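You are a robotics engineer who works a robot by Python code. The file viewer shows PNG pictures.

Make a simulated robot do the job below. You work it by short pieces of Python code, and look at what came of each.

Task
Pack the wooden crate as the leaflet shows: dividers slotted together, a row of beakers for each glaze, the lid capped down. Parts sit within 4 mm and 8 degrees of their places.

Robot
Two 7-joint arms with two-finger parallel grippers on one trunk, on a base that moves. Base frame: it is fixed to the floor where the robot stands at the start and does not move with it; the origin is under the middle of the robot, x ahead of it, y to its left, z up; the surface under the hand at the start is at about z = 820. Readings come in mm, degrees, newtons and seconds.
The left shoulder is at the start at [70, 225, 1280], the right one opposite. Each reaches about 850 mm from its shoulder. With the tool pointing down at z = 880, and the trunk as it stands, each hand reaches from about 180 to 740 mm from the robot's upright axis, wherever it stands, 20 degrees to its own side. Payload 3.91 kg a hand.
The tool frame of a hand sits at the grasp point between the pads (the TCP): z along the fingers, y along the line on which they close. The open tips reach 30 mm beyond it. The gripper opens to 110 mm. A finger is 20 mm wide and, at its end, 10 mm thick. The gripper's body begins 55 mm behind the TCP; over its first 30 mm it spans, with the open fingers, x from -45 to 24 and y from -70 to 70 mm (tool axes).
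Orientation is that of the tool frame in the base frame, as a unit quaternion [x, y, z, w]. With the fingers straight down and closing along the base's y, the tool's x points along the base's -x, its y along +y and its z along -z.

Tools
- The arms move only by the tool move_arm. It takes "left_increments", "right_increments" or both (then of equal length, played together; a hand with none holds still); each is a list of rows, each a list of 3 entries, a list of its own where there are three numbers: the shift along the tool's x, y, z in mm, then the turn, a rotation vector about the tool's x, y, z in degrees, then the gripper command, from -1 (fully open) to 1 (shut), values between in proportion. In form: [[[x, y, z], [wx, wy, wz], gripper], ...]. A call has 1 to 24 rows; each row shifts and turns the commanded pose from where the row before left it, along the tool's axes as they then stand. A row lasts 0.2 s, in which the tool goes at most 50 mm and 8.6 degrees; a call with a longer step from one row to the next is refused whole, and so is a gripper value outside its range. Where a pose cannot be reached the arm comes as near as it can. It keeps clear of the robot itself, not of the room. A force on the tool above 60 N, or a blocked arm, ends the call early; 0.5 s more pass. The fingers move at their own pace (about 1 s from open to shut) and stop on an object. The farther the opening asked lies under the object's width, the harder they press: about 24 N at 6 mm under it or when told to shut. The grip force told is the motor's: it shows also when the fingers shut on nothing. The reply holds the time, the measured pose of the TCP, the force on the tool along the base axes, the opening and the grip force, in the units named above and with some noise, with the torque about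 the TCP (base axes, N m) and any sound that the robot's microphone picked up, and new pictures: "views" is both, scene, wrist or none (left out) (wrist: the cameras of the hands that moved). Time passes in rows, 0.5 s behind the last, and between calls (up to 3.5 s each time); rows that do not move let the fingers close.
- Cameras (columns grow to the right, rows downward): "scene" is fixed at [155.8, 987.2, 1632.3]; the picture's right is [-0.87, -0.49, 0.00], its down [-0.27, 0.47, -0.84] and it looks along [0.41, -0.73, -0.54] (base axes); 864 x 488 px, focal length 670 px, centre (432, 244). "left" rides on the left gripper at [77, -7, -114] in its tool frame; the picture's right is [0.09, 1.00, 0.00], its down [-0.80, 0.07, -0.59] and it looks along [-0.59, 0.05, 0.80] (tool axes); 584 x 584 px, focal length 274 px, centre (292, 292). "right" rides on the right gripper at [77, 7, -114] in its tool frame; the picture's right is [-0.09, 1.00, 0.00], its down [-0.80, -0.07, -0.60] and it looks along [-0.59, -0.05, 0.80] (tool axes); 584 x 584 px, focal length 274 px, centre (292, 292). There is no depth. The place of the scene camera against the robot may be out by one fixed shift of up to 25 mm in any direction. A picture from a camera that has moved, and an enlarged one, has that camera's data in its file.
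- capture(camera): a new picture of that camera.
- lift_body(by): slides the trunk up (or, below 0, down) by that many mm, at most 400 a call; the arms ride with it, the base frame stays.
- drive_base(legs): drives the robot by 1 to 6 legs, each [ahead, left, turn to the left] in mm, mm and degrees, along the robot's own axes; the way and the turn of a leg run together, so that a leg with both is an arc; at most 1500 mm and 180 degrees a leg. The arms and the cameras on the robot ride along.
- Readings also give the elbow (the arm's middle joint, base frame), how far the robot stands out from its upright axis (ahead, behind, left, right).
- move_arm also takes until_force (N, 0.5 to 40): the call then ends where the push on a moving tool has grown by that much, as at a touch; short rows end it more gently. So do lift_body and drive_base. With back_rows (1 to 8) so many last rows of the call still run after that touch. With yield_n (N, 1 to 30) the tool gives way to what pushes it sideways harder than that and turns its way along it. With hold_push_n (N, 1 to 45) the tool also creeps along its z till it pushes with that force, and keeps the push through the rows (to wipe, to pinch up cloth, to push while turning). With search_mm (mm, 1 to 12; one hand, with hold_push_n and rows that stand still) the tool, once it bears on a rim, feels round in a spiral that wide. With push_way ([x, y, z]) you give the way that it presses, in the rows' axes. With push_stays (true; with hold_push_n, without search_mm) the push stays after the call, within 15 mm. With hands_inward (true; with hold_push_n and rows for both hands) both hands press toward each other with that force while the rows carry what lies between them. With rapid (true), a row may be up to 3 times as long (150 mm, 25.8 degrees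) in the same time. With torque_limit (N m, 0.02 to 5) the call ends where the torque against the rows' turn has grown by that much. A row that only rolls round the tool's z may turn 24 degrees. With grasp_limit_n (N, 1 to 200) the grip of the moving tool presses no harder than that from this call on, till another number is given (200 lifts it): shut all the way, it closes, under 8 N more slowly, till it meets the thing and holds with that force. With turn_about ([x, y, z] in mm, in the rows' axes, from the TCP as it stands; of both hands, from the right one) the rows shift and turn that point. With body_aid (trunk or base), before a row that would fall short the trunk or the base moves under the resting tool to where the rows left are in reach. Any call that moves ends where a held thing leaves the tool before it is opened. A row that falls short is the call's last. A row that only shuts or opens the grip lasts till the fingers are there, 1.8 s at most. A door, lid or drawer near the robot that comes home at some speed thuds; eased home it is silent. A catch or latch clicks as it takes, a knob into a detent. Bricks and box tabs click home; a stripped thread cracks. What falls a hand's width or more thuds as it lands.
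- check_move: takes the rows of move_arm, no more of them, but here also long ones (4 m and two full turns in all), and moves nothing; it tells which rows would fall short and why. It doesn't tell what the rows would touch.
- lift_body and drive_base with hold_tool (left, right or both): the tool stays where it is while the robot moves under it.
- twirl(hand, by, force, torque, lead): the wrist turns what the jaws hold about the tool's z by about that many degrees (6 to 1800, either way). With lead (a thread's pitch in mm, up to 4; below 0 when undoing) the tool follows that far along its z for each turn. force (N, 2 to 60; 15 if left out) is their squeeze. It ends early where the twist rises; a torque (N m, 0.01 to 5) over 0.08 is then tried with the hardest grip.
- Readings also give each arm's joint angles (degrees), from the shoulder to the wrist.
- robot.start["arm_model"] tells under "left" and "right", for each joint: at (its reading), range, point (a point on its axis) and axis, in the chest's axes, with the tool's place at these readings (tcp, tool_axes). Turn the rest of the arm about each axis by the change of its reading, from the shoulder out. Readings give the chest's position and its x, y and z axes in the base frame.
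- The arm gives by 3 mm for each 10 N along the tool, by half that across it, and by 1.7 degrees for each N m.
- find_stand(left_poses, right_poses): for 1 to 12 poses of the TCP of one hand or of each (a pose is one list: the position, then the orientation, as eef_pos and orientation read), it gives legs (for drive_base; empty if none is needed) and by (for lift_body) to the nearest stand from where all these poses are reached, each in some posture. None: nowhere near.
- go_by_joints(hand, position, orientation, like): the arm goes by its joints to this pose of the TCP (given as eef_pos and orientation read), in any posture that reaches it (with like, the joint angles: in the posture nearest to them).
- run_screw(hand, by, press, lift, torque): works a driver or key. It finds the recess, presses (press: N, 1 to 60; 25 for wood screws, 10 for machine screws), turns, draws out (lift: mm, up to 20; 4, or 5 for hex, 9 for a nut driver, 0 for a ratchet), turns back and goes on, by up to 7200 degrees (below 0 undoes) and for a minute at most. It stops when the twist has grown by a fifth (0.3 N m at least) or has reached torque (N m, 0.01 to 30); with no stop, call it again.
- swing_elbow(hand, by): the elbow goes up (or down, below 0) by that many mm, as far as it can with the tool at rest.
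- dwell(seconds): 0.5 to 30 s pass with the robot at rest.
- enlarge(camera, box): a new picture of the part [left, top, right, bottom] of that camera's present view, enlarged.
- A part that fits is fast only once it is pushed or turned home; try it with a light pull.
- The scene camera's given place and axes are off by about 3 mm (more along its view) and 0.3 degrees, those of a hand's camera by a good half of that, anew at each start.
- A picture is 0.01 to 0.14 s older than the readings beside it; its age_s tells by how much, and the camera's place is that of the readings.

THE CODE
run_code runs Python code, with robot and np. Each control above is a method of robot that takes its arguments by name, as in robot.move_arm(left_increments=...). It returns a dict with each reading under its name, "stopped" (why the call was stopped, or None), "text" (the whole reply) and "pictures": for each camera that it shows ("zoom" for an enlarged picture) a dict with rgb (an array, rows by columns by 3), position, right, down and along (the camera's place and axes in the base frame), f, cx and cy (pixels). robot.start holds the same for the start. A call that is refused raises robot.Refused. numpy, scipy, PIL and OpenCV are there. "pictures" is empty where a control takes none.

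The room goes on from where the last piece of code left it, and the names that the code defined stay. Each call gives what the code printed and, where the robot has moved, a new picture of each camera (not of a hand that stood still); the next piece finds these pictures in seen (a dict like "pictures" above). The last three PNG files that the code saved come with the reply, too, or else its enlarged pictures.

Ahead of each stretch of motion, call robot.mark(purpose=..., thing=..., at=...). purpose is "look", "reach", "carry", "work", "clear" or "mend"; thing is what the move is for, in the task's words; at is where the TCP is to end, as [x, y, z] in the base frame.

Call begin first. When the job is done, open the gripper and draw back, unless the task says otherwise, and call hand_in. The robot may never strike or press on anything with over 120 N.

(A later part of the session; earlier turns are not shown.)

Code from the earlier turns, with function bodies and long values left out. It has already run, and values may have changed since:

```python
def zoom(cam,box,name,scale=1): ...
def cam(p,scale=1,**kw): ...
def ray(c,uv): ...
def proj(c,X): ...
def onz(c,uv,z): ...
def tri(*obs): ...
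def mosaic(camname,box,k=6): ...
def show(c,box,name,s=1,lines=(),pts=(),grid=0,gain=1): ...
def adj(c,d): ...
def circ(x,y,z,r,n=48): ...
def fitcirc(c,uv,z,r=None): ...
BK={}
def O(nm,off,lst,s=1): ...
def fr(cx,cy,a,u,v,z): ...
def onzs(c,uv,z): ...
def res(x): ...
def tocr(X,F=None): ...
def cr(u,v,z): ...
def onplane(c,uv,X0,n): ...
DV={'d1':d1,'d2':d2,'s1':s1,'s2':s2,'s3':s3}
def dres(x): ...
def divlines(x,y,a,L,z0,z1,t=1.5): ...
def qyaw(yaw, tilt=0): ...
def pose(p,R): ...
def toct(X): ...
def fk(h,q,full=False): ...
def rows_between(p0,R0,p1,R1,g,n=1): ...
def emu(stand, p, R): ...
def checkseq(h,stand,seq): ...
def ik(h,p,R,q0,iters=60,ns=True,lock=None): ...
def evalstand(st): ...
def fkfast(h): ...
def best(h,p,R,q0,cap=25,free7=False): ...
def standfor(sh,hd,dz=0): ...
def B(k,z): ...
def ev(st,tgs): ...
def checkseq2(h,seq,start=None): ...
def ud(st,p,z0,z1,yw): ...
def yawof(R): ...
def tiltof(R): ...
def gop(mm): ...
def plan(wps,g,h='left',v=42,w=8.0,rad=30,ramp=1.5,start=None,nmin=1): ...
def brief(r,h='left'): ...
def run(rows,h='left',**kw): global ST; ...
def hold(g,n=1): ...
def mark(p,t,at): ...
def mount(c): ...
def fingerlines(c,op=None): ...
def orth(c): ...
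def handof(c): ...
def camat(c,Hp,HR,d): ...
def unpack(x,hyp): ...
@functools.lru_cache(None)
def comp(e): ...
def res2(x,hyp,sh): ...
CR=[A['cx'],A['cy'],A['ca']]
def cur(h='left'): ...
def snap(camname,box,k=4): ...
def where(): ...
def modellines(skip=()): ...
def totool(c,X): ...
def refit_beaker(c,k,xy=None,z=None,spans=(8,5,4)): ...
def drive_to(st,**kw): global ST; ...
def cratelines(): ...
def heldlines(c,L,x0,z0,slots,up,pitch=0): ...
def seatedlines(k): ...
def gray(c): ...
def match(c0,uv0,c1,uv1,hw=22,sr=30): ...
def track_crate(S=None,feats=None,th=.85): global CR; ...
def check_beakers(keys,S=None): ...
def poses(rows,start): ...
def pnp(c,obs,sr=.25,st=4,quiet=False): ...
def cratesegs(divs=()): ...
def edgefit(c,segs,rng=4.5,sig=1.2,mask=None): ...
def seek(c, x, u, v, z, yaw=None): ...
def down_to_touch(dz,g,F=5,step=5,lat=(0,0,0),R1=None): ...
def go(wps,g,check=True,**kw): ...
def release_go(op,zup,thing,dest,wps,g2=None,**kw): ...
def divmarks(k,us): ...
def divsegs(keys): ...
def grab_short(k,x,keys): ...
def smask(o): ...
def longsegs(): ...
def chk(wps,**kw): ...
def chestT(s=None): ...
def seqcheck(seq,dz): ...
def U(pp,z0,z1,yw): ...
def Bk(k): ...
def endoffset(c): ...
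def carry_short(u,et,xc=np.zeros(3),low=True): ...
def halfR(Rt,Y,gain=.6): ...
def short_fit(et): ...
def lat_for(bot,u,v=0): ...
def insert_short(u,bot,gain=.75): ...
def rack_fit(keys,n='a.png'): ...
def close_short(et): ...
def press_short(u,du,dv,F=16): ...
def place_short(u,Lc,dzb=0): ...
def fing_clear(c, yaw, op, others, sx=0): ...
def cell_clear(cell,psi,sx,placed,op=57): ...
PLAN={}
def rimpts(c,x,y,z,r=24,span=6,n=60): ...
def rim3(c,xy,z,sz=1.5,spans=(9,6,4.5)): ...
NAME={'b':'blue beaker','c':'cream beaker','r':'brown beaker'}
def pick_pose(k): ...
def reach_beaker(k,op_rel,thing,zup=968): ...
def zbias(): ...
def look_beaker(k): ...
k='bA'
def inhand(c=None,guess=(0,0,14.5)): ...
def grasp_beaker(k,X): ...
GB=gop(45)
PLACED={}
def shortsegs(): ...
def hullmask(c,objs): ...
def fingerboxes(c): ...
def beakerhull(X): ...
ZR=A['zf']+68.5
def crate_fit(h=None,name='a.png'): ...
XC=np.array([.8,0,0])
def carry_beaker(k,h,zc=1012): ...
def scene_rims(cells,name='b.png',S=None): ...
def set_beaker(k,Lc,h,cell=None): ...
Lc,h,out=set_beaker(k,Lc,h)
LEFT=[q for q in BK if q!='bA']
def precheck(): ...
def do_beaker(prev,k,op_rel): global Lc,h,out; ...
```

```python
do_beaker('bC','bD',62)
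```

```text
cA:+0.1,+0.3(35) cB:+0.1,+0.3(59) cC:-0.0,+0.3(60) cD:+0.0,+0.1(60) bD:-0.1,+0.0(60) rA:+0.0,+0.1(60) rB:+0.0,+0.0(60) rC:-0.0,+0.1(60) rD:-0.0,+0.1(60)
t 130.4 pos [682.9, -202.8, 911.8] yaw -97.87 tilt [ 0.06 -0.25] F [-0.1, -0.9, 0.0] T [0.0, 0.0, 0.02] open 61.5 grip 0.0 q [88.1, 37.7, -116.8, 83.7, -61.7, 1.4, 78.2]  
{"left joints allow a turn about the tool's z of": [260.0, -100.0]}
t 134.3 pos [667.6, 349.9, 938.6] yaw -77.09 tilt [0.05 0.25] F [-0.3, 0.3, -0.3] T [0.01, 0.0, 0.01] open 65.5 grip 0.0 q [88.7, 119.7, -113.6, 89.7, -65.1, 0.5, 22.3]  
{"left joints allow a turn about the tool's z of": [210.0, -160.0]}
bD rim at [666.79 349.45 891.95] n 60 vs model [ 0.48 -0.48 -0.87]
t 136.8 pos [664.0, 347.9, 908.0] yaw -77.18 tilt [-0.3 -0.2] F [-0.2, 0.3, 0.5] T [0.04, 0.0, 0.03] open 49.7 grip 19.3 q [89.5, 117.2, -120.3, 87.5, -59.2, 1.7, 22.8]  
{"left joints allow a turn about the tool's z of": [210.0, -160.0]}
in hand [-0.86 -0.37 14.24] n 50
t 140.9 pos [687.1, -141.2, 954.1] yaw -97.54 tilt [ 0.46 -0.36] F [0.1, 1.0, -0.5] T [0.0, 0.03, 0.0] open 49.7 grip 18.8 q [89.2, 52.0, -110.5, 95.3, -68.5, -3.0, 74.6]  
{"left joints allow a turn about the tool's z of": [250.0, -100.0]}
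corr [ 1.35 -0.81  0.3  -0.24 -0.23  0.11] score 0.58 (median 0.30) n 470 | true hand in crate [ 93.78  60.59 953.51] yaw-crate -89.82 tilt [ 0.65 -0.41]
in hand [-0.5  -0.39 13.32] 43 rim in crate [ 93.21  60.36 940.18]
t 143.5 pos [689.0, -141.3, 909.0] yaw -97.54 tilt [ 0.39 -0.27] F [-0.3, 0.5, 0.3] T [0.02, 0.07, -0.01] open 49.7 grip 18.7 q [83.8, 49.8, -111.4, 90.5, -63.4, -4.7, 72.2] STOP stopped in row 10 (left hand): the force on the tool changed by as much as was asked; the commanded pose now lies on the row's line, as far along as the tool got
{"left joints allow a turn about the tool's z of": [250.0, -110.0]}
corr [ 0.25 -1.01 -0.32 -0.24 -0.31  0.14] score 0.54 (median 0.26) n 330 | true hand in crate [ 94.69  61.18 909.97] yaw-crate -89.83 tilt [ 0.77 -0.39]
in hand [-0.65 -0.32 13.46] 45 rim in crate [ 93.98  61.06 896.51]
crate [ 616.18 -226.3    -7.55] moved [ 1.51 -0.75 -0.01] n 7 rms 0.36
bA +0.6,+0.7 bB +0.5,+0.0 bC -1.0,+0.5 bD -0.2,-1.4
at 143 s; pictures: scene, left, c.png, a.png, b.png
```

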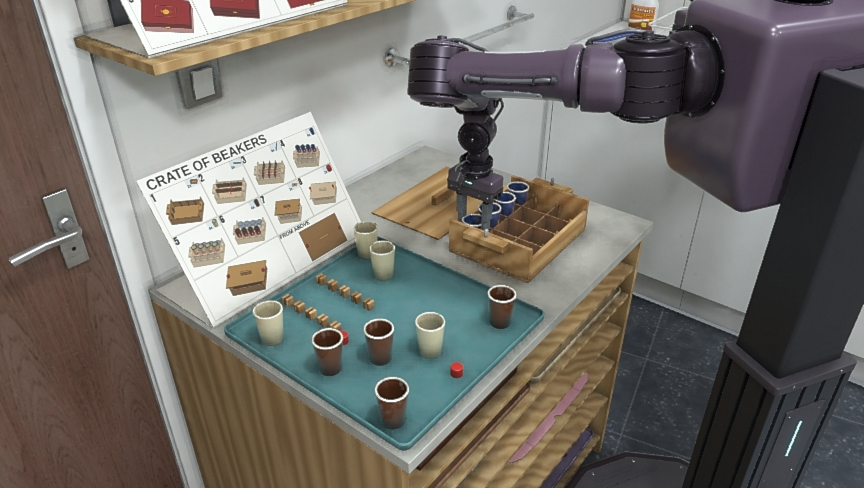

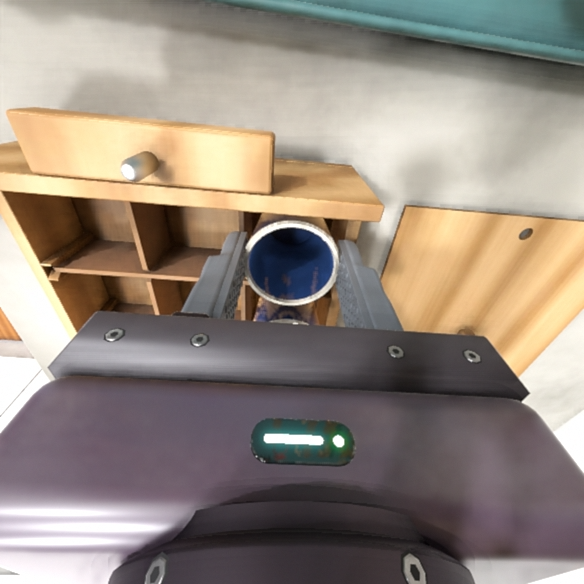

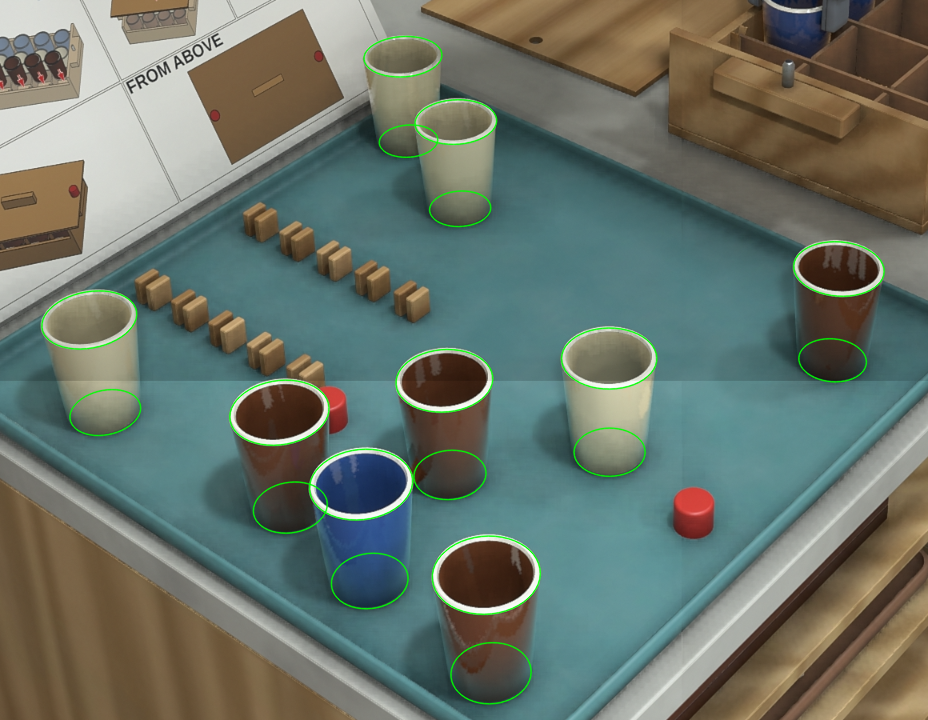

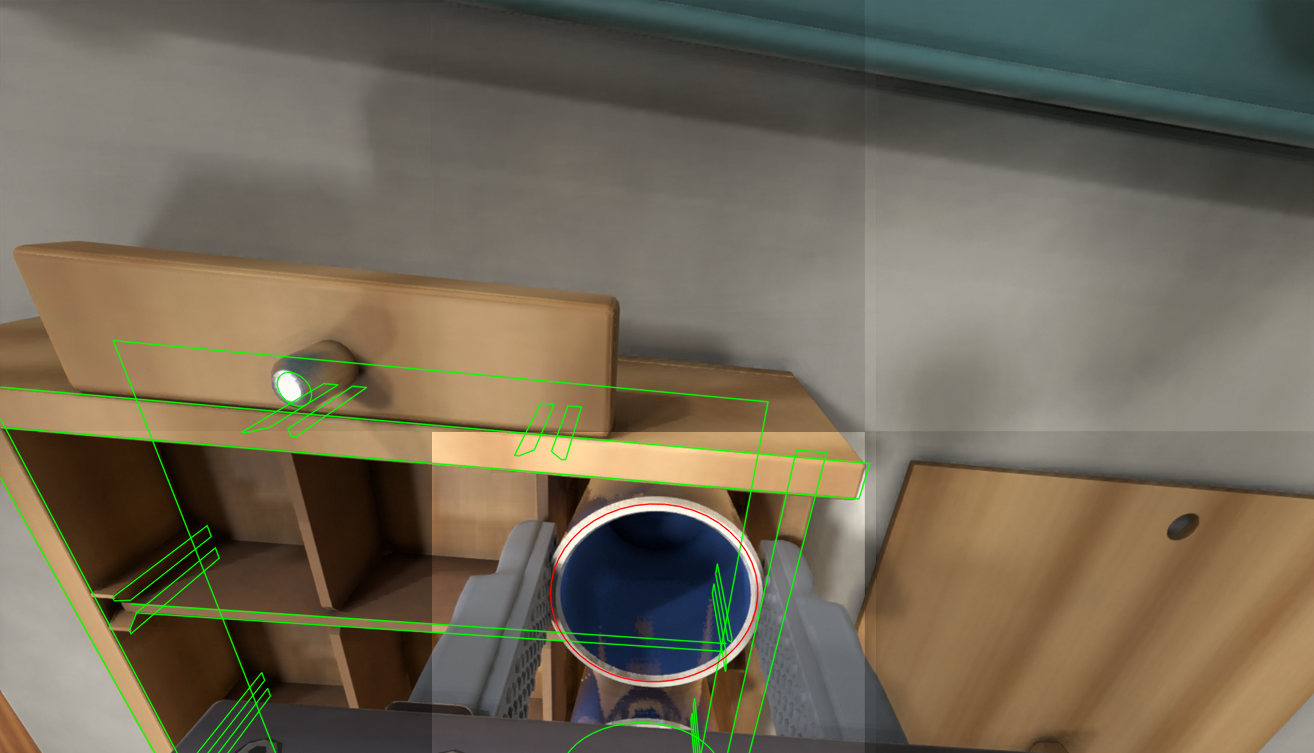

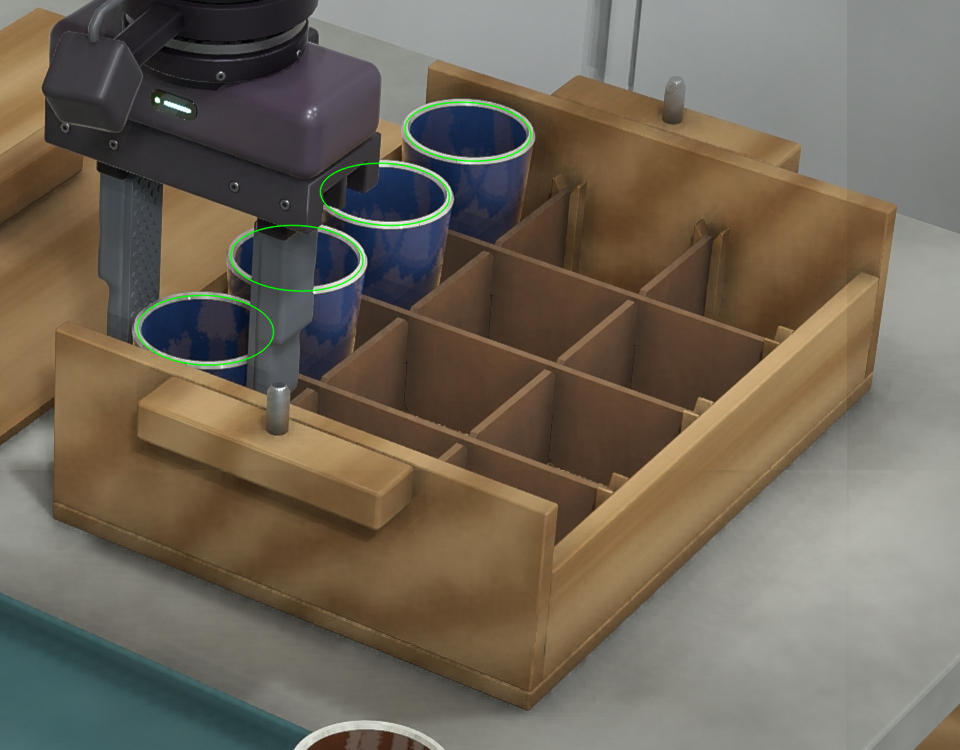

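```python
do_beaker('bD','cD',62)
```

```text
cA:+0.1,+0.7(25) cB:+0.0,+0.5(59) cC:-0.0,+0.3(60) cD:+0.0,+0.1(60) rA:+0.0,+0.1(59) rB:+0.0,+0.0(60) rC:-0.0,+0.1(60) rD:-0.0,+0.1(60)
t 144.8 pos [689.2, -141.0, 909.2] yaw -97.54 tilt [ 0.39 -0.27] F [-0.7, 0.0, -1.2] T [0.0, -0.02, -0.01] open 61.5 grip 0.1 q [83.8, 49.9, -111.4, 90.6, -63.4, -4.7, 72.1]  
{"left joints allow a turn about the tool's z of": [250.0, -110.0]}
t 147.7 pos [606.4, 203.6, 938.8] yaw -66.49 tilt [-0.35  0.09] F [0.3, -0.4, -0.8] T [0.01, -0.02, 0.0] open 65.8 grip 0.1 q [86.0, 118.7, -115.1, 117.9, -63.8, -11.1, 58.9]  
{"left joints allow a turn about the tool's z of": [240.0, -120.0]}
cD rim at [603.93 201.27 891.9 ] n 60 vs model [-1.58 -0.62 -0.93]
t 149.4 pos [603.5, 206.5, 908.3] yaw -66.08 tilt [-0.06 -0.1 ] F [-0.4, 1.1, 0.1] T [0.02, -0.04, -0.03] open 50.4 grip 14.5 q [84.9, 116.1, -121.0, 115.3, -56.2, -12.3, 58.1]  
{"left joints allow a turn about the tool's z of": [240.0, -120.0]}
in hand [-5.   -0.13 15.41] n 48
t 154.2 pos [600.2, -319.0, 953.1] yaw -65.51 tilt [ 0.23 -0.28] F [-0.5, -0.4, -1.1] T [-0.01, 0.01, -0.02] open 50.2 grip 23.7 q [90.8, 17.9, -114.7, 78.9, -65.6, 4.9, 125.9]  
{"left joints allow a turn about the tool's z of": [310.0, -50.0]}
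corr [ 0.11 -2.72 -0.49  0.22  0.04  0.1 ] score 0.64 (median 0.32) n 389 | true hand in crate [-93.37  -2.73 951.52] yaw-crate -57.76 tilt [ 0.16 -0.02]
in hand [-5.09 -0.09 15.46] 43 rim in crate [-97.71  -0.05 936.06]
t 156.8 pos [599.4, -314.1, 912.0] yaw -65.50 tilt [ 0.01 -0.41] F [0.0, -0.3, -0.3] T [0.04, 0.04, 0.0] open 50.2 grip 24.0 q [86.1, 16.5, -116.1, 74.9, -62.3, 2.8, 123.8] STOP stopped in row 9 (left hand): the force on the tool changed by as much as was asked; the commanded pose now lies on the row's line, as far along as the tool got
{"left joints allow a turn about the tool's z of": [310.0, -60.0]}
corr [ 1.92 -0.58  0.31  0.12 -0.26  0.14] score 0.55 (median 0.28) n 324 | true hand in crate [-90.48  -3.53 911.09] yaw-crate -57.70 tilt [ 0.43 -0.1 ]
in hand [-5.14  0.04 15.68] 45 rim in crate [-94.81  -0.63 895.43]
crate [ 616.1  -226.26   -7.55] moved [ 1.43 -0.71 -0.01] n 5 rms 0.50
bA +0.5,+0.9 bB +0.5,+0.0 bC -1.1,+0.5 bD +0.1,-0.9 cD +0.6,-1.2
at 157 s; pictures: scene, left, c.png, a.png, b.png
```

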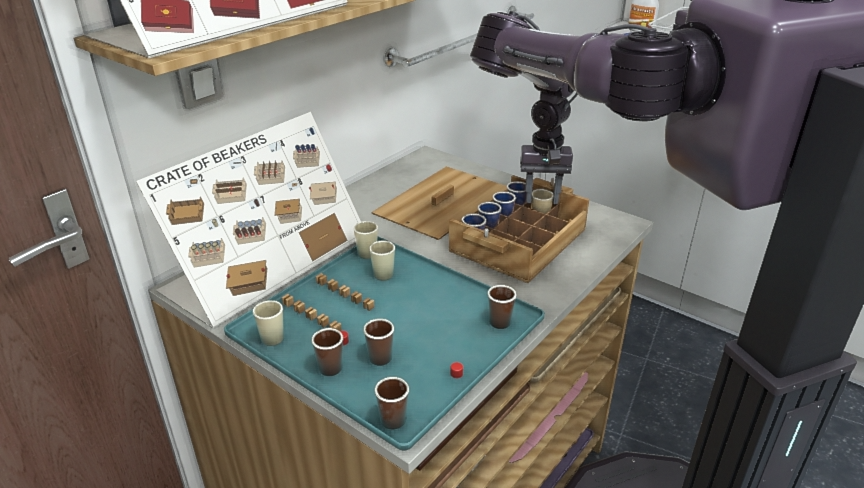

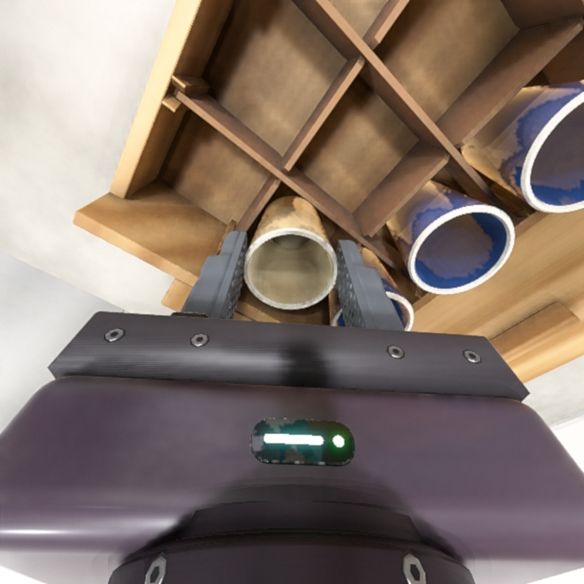

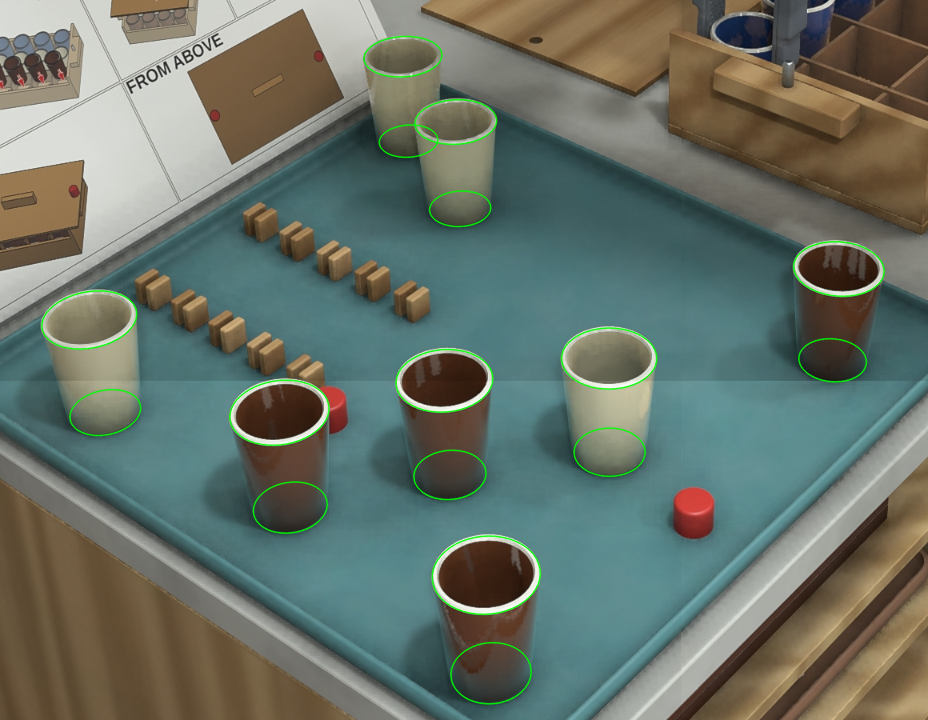

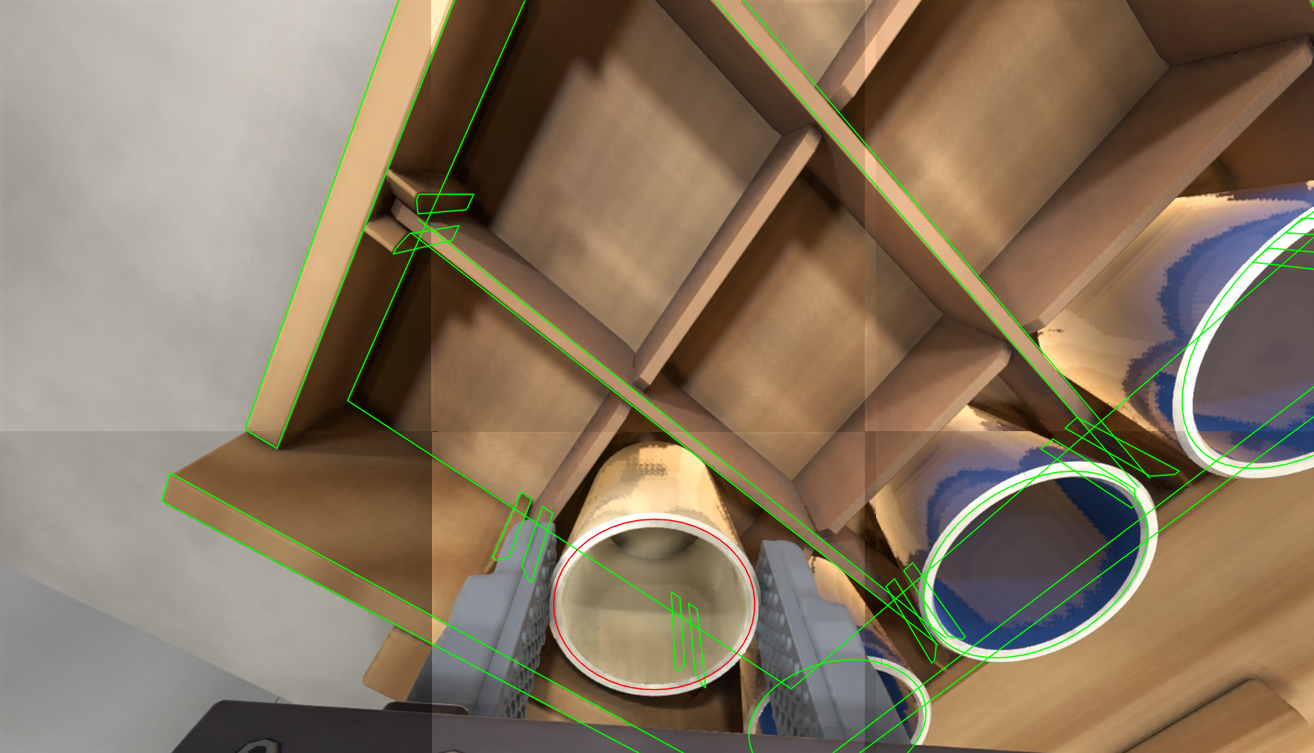

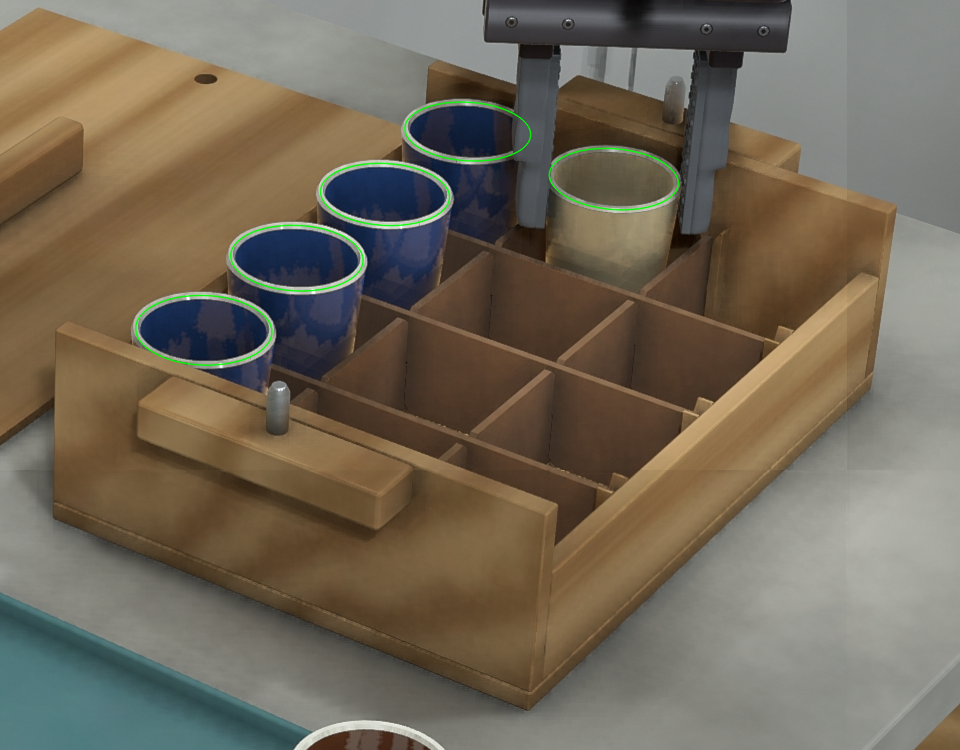

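```python
do_beaker('cD','cB',58)
```

```text
cA:+0.2,+0.3(33) cB:+0.1,+0.3(59) cC:-0.1,+0.3(60) rA:+0.0,+0.1(60) rB:+0.0,+0.0(60) rC:-0.0,+0.1(60) rD:-0.0,+0.1(60)
t 157.6 pos [599.9, -315.9, 911.2] yaw -65.50 tilt [ 0.01 -0.41] F [0.2, 0.3, -0.6] T [0.0, 0.02, -0.03] open 58.2 grip 0.0 q [86.0, 16.6, -116.1, 74.9, -62.3, 2.8, 123.8]  
{"left joints allow a turn about the tool's z of": [310.0, -60.0]}
t 161.5 pos [806.5, 40.4, 936.8] yaw -130.10 tilt [0.06 0.15] F [0.6, 0.1, 0.0] T [0.01, 0.03, 0.01] open 66.3 grip 0.0 q [95.5, 69.0, -122.9, 79.4, -62.8, 6.7, 10.7]  
{"left joints allow a turn about the tool's z of": [190.0, -160.0]}
cB rim at [805.16  45.25 892.57] n 59 vs model [-1.46  0.77 -0.26]
t 163.2 pos [805.0, 41.4, 908.4] yaw -130.10 tilt [-0.05  0.1 ] F [-0.3, 0.4, 0.6] T [-0.02, 0.0, 0.01] open 50.7 grip 13.0 q [90.9, 67.0, -123.0, 76.8, -58.5, 7.3, 10.9]  
{"left joints allow a turn about the tool's z of": [190.0, -170.0]}
in hand [ 3.58 -0.23 13.23] n 43
t 166.1 pos [623.9, -135.2, 955.4] yaw -129.59 tilt [ 0.15 -0.31] F [0.9, -0.1, -1.1] T [-0.02, 0.0, -0.01] open 50.2 grip 23.9 q [94.5, 53.1, -117.1, 109.3, -66.6, -5.4, 54.1]  
{"left joints allow a turn about the tool's z of": [230.0, -120.0]}
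corr [ 1.04  0.33  0.54 -0.12 -0.1  -0.09] score 0.56 (median 0.25) n 314 | true hand in crate [ 92.33  -4.5  953.22] yaw-crate -122.05 tilt [ 0.31 -0.33]
in hand [ 3.21 -0.44 14.08] 44 rim in crate [ 95.21  -3.08 939.14]
t 168.7 pos [626.2, -134.4, 910.8] yaw -129.59 tilt [ 0.1  -0.21] F [0.5, -0.5, -0.1] T [0.02, -0.02, -0.02] open 50.2 grip 23.4 q [88.8, 50.9, -118.2, 104.3, -61.5, -7.9, 51.3] STOP stopped in row 10 (left hand): the force on the tool changed by as much as was asked; the commanded pose now lies on the row's line, as far along as the tool got
{"left joints allow a turn about the tool's z of": [230.0, -120.0]}
corr [ 0.8  -0.96 -0.73 -0.08  0.    0.04] score 0.49 (median 0.20) n 217 | true hand in crate [ 91.59  -1.71 909.98] yaw-crate -121.91 tilt [ 0.15 -0.29]
in hand [ 2.9  -0.22 14.12] 44 rim in crate [ 94.11  -0.31 895.85]
crate [ 616.21 -226.54   -7.58] moved [ 1.54 -0.99 -0.05] n 7 rms 1.43
bB not seen
bA +1.1,+0.5 bC -0.9,+0.4 bD +0.5,-0.9 cD +1.1,-1.4 cB +0.6,-1.2
at 169 s; pictures: scene, left, c.png, a.png, b.png
```

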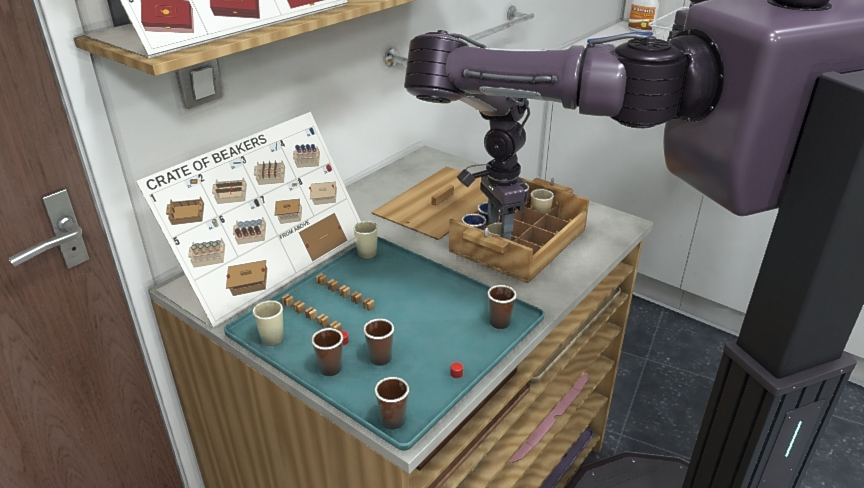

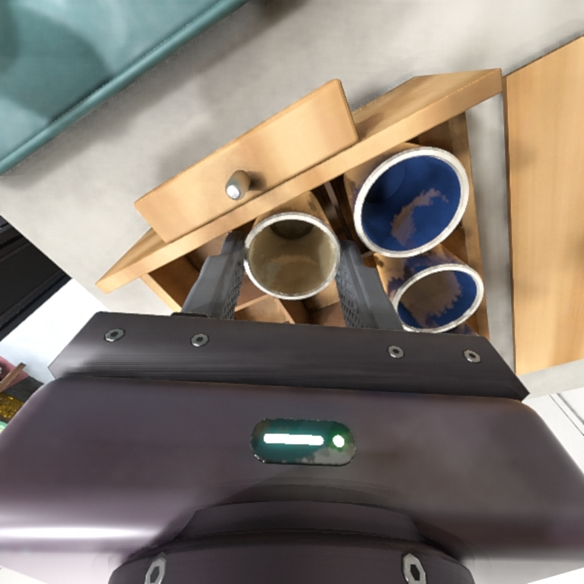

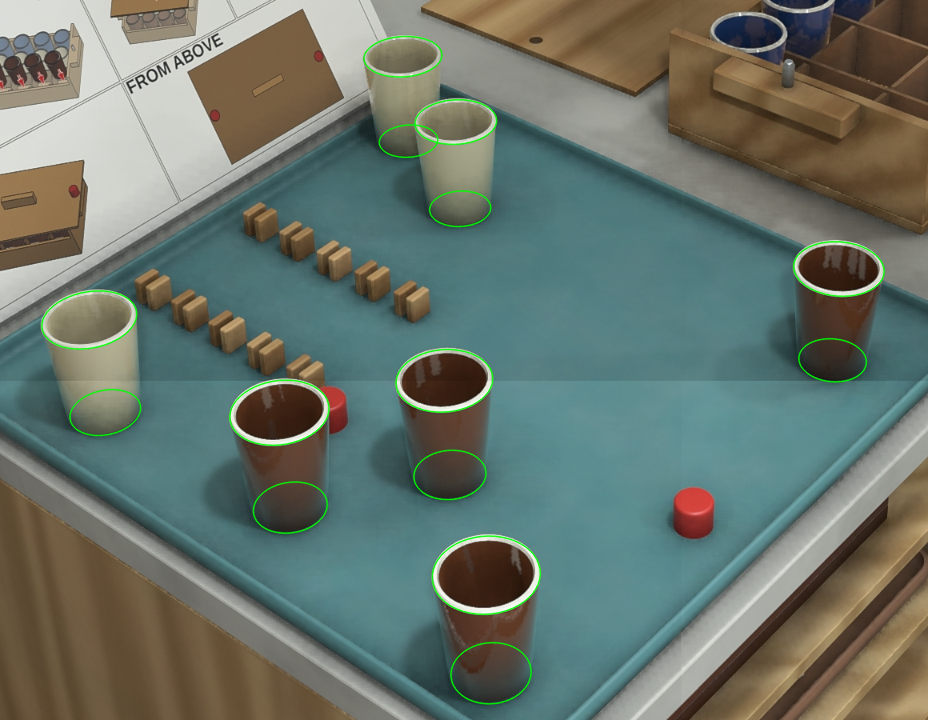

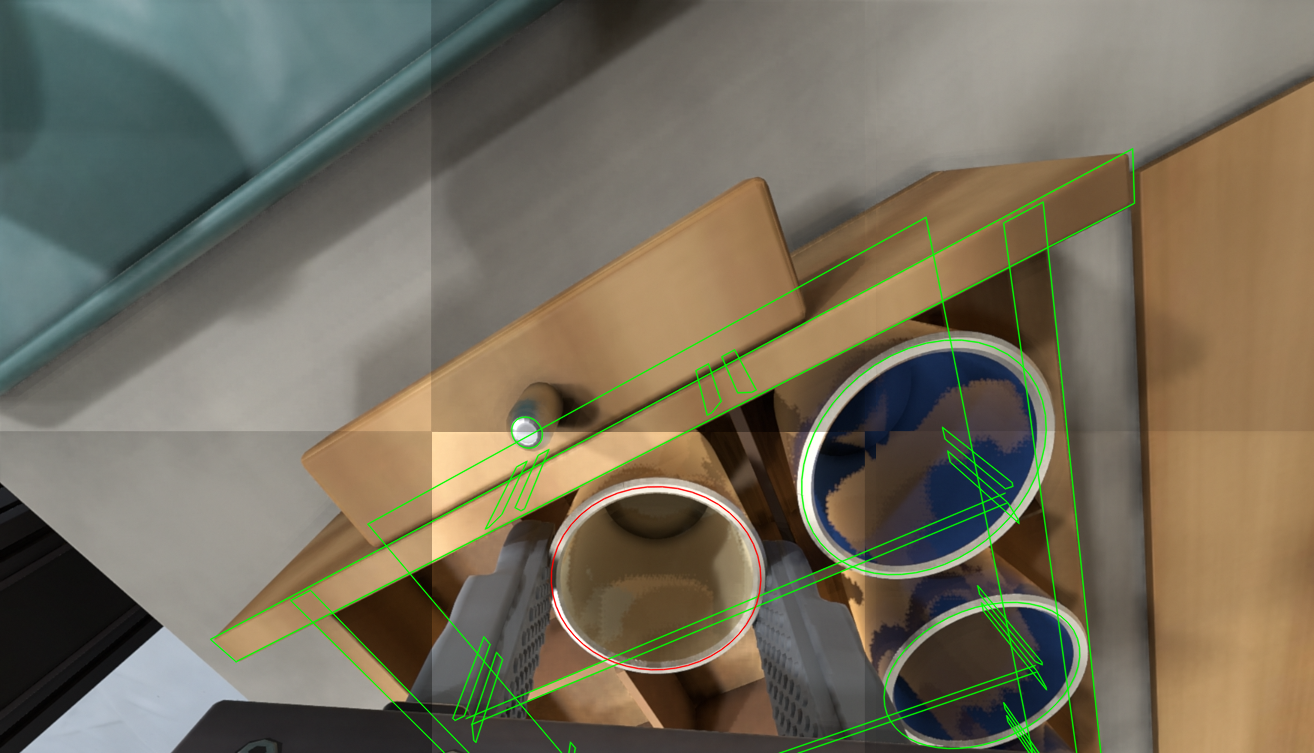

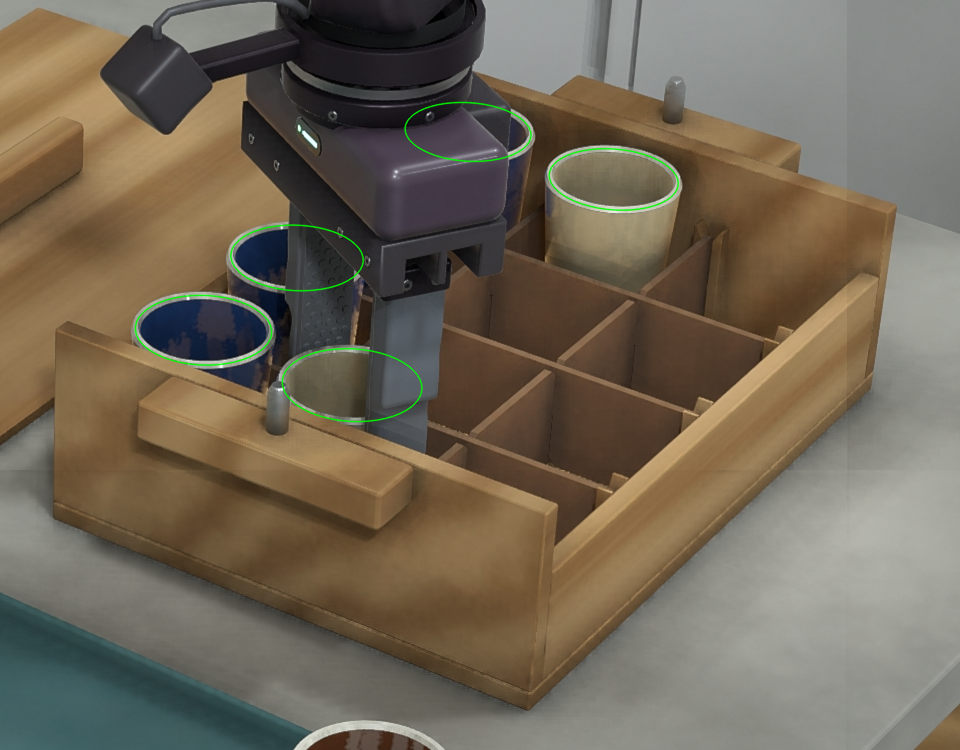

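```python
def carry_beaker(k,h,zc=1012):
    pl=PLAN[k];p,R=cur();R1=qyaw(CR[2]+pl['psi']);T=cr(*pl['cell'],0)-R1.apply([h[0],h[1],0])-XC
    mark('carry',NAME[k[0]],[T[0],T[1],ZR+h[2]])
    if 'via' in pl:
        w=[(p+[0,0,40],R),(np.r_[p[:2]+pl['via'],zc],R)];rad=[22,40,22]
    else: w=[([p[0],p[1],zc],R)];rad=[26,22]
    go(w+[([T[0],T[1],zc],R1),([T[0],T[1],ZR+h[2]+40],R1)],GB,rad=rad,v=38)
    return crate_fit(h)
PLAN['cA']['via']=np.array([-80,-50.])
do_beaker('cB','cA',58)
```

```text
cA:+0.1,+0.6(24) cC:-0.0,+0.3(60) rA:+0.0,+0.1(60) rB:+0.0,+0.0(60) rC:-0.0,+0.1(60) rD:-0.0,+0.1(60)
t 170.2 pos [626.4, -133.9, 910.4] yaw -129.59 tilt [ 0.1  -0.21] F [-0.6, 0.4, -0.4] T [0.01, -0.03, 0.02] open 58.4 grip 0.0 q [88.8, 50.9, -118.3, 104.2, -61.4, -7.9, 51.2]  
{"left joints allow a turn about the tool's z of": [230.0, -120.0]}
t 173.4 pos [883.4, -7.9, 936.7] yaw -143.38 tilt [ 0.04 -0.11] F [-0.7, 0.0, -0.2] T [0.0, 0.0, 0.0] open 66.3 grip 0.1 q [89.1, 48.8, -122.6, 49.2, -63.0, 20.5, -8.5]  
{"left joints allow a turn about the tool's z of": [170.0, -200.0]}
cA rim at [879.91  -5.33 892.74] n 59 vs model [-0.98  0.12 -0.09]
t 175.3 pos [879.0, -4.5, 909.0] yaw -143.38 tilt [-0.07 -0.14] F [0.0, -0.3, 0.0] T [-0.02, -0.02, -0.03] open 50.6 grip 12.2 q [85.3, 48.3, -122.0, 47.8, -60.0, 20.6, -8.1]  
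{"left joints allow a turn about the tool's z of": [180.0, -200.0]}
in hand [ 0.21  0.14 14.05] n 35
t 179.4 pos [609.5, -257.5, 948.5] yaw -142.44 tilt [-0.11 -0.04] F [0.1, -0.2, -0.6] T [0.01, -0.01, 0.0] open 50.2 grip 23.3 q [93.2, 29.0, -116.3, 91.0, -65.1, 2.3, 48.7]  
{"left joints allow a turn about the tool's z of": [230.0, -130.0]}
corr [ 0.9   0.63 -0.55 -0.05 -0.06 -0.05] score 0.63 (median 0.35) n 548 | true hand in crate [-31.55  -1.63 948.77] yaw-crate -134.72 tilt [-0.03  0.02]
in hand [-0.72 -0.26 16.09] 43 rim in crate [-31.88  -2.33 932.68]
t 182.0 pos [613.4, -259.9, 912.6] yaw -142.44 tilt [-0.15  0.07] F [-0.2, 0.4, -1.1] T [0.01, -0.01, 0.01] open 50.2 grip 23.1 q [88.8, 27.1, -117.5, 86.2, -61.8, 0.8, 46.4] STOP stopped in row 9 (left hand): the force on the tool changed by as much as was asked; the commanded pose now lies on the row's line, as far along as the tool got
{"left joints allow a turn about the tool's z of": [230.0, -140.0]}
corr [ 0.7  -0.48  0.81  0.13 -0.11  0.02] score 0.61 (median 0.32) n 465 | true hand in crate [-32.93   1.83 912.17] yaw-crate -134.72 tilt [-0.01  0.31]
in hand [-0.97 -0.31 16.41] 42 rim in crate [-33.31   0.92 895.76]
crate [ 616.15 -226.22   -7.55] moved [ 1.48 -0.68 -0.01] n 6 rms 0.61
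bA not seen
bB +0.5,+0.1 bC -1.1,+0.5 bD +0.0,-0.9 cD +0.9,-1.2 cB +0.5,-0.8 cA -1.0,+0.8
at 182 s; pictures: scene, left, c.png, a.png, b.png
```

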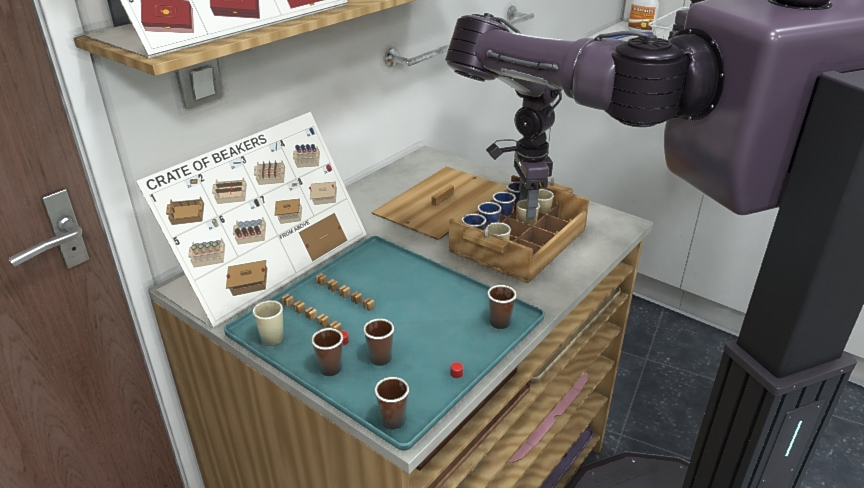

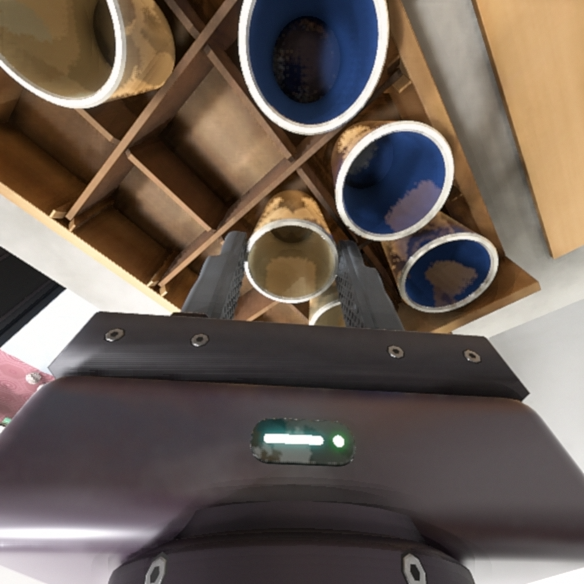

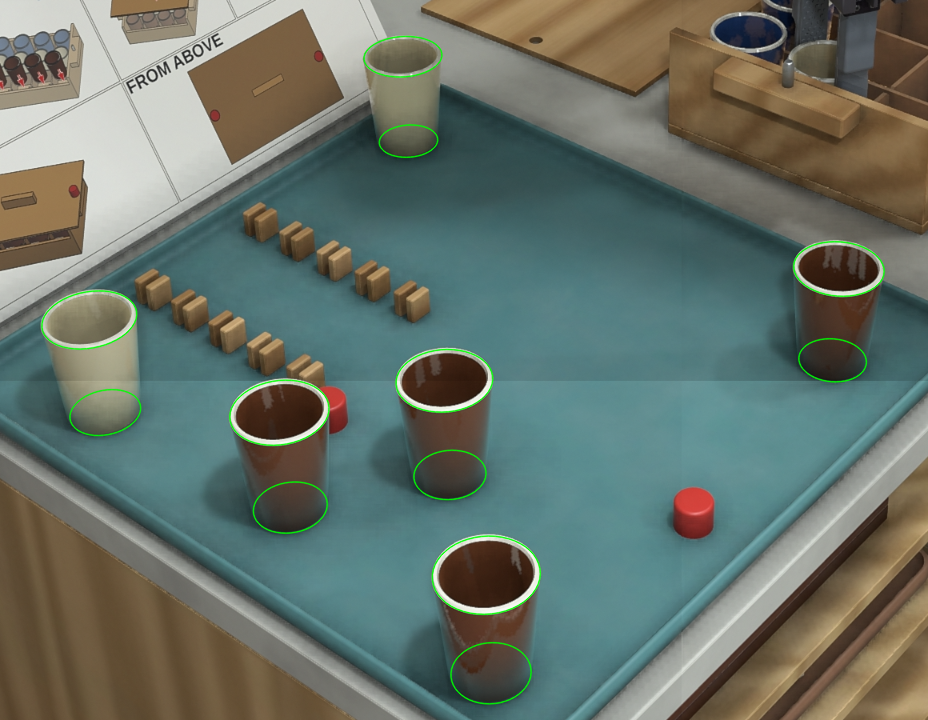

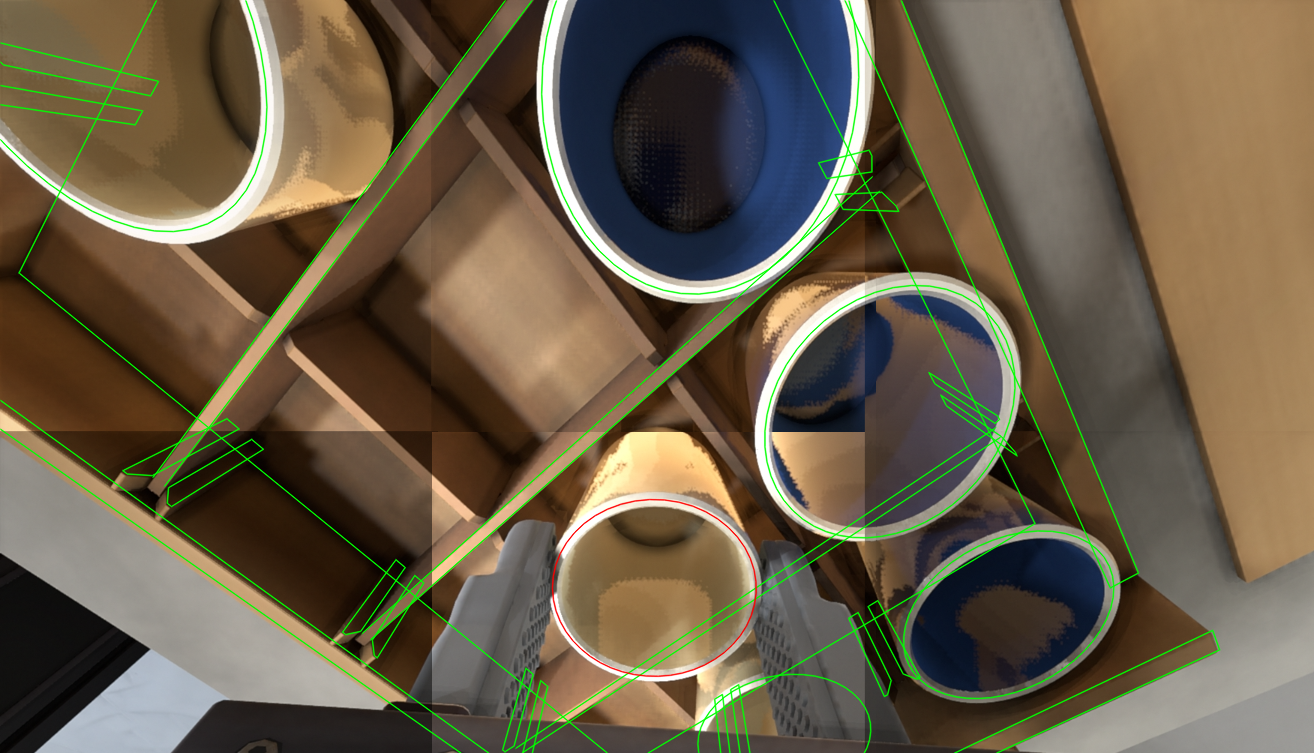

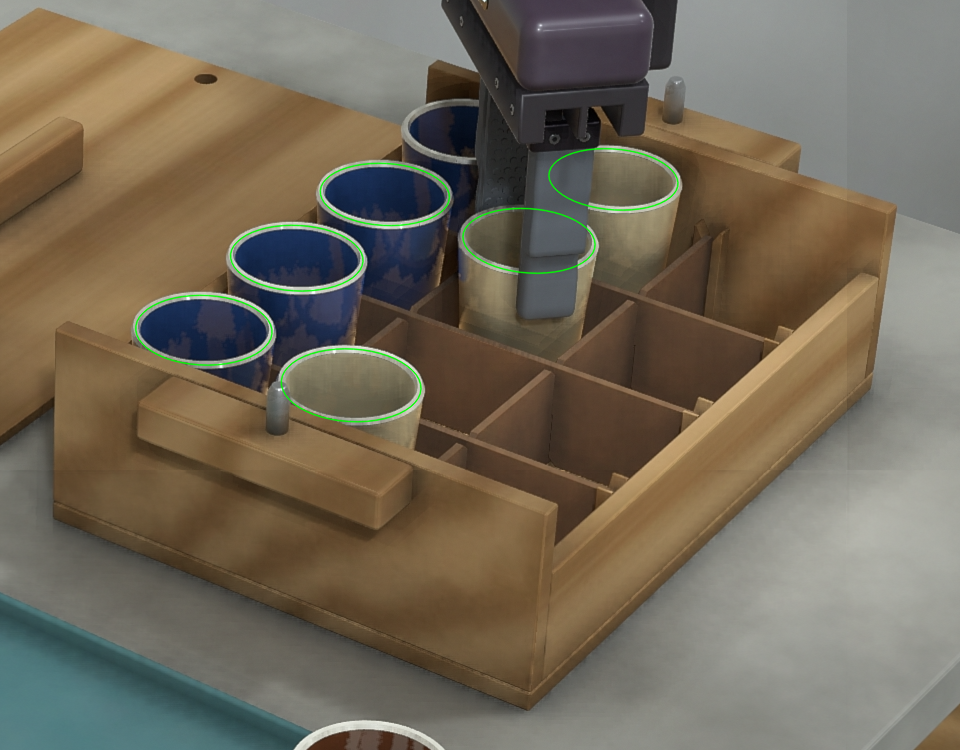

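```python
PLAN['cC'].update(psi=-135,yaw=-143.)
print(cell_clear((31.5,0),-135,0,list(PLACED.values())+[(-31.5,0)],62))
do_beaker('cA','cC',61)
```

```text
7.372820704538558
cC:-0.0,+0.3(60) rA:+0.0,+0.1(60) rB:+0.0,+0.0(60) rC:-0.0,+0.1(60) rD:-0.0,+0.1(60)
t 183.0 pos [611.8, -258.1, 912.9] yaw -142.44 tilt [-0.15  0.07] F [0.5, -0.8, -0.9] T [0.01, -0.01, 0.04] open 61.5 grip 0.2 q [88.8, 27.2, -117.6, 86.3, -61.7, 0.6, 46.4]  
{"left joints allow a turn about the tool's z of": [230.0, -140.0]}
t 188.0 pos [875.8, 314.2, 937.6] yaw -143.38 tilt [0. 0.] F [-0.1, 0.7, 0.0] T [0.01, 0.01, 0.0] open 66.0 grip 0.0 q [79.3, 68.7, -127.4, 28.5, -58.5, 37.8, -41.9]  
{"left joints allow a turn about the tool's z of": [140.0, -220.0]}
cC rim at [873.81 314.02 892.39] n 56 vs model [-2.09 -0.15 -0.43]
t 189.7 pos [874.4, 311.3, 908.3] yaw -142.91 tilt [-0.25  0.04] F [0.0, 0.2, -0.3] T [-0.02, -0.02, 0.0] open 49.7 grip 18.6 q [71.3, 65.5, -126.4, 24.9, -52.4, 41.9, -36.7]  
{"left joints allow a turn about the tool's z of": [150.0, -210.0]}
in hand [ 1.12 -0.55 13.35] n 44
t 194.8 pos [617.9, -194.4, 947.9] yaw -142.91 tilt [ 0.04 -0.11] F [-0.7, -0.5, -0.6] T [-0.01, 0.03, 0.0] open 49.7 grip 18.8 q [92.9, 40.9, -116.4, 100.7, -65.2, -2.6, 45.1]  
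{"left joints allow a turn about the tool's z of": [230.0, -130.0]}
corr [-0.23 -1.   -0.23 -0.05 -0.23 -0.  ] score 0.68 (median 0.31) n 497 | true hand in crate [ 30.89  -2.18 946.97] yaw-crate -135.30 tilt [ 0.34 -0.17]
in hand [ 1.03 -0.4  14.41] 47 rim in crate [ 31.87  -1.64 932.56]
t 197.5 pos [618.0, -196.1, 910.6] yaw -142.91 tilt [ 0.04 -0.11] F [0.5, 0.5, -0.1] T [-0.03, 0.04, 0.03] open 49.7 grip 18.6 q [88.3, 39.2, -117.6, 96.6, -61.3, -4.8, 43.0] STOP stopped in row 9 (left hand): the force on the tool changed by as much as was asked; the commanded pose now lies on the row's line, as far along as the tool got
{"left joints allow a turn about the tool's z of": [220.0, -140.0]}
corr [-0.5   0.57  0.28 -0.14 -0.06 -0.03] score 0.64 (median 0.28) n 413 | true hand in crate [ 31.4   -1.71 909.75] yaw-crate -135.31 tilt [ 0.27 -0.22]
in hand [ 0.75 -0.4  14.38] 44 rim in crate [ 32.17  -1.38 895.37]
crate [ 616.12 -226.23   -7.55] moved [ 1.45 -0.68 -0.01] n 7 rms 0.45
bA not seen
bB +0.3,+0.0 bC -1.1,+0.6 bD +0.1,-0.8 cD +0.8,-1.3 cB +0.8,-0.7 cA -1.2,+1.4 cC +1.2,-1.3
at 197 s; pictures: scene, left, c.png, a.png, b.png
```

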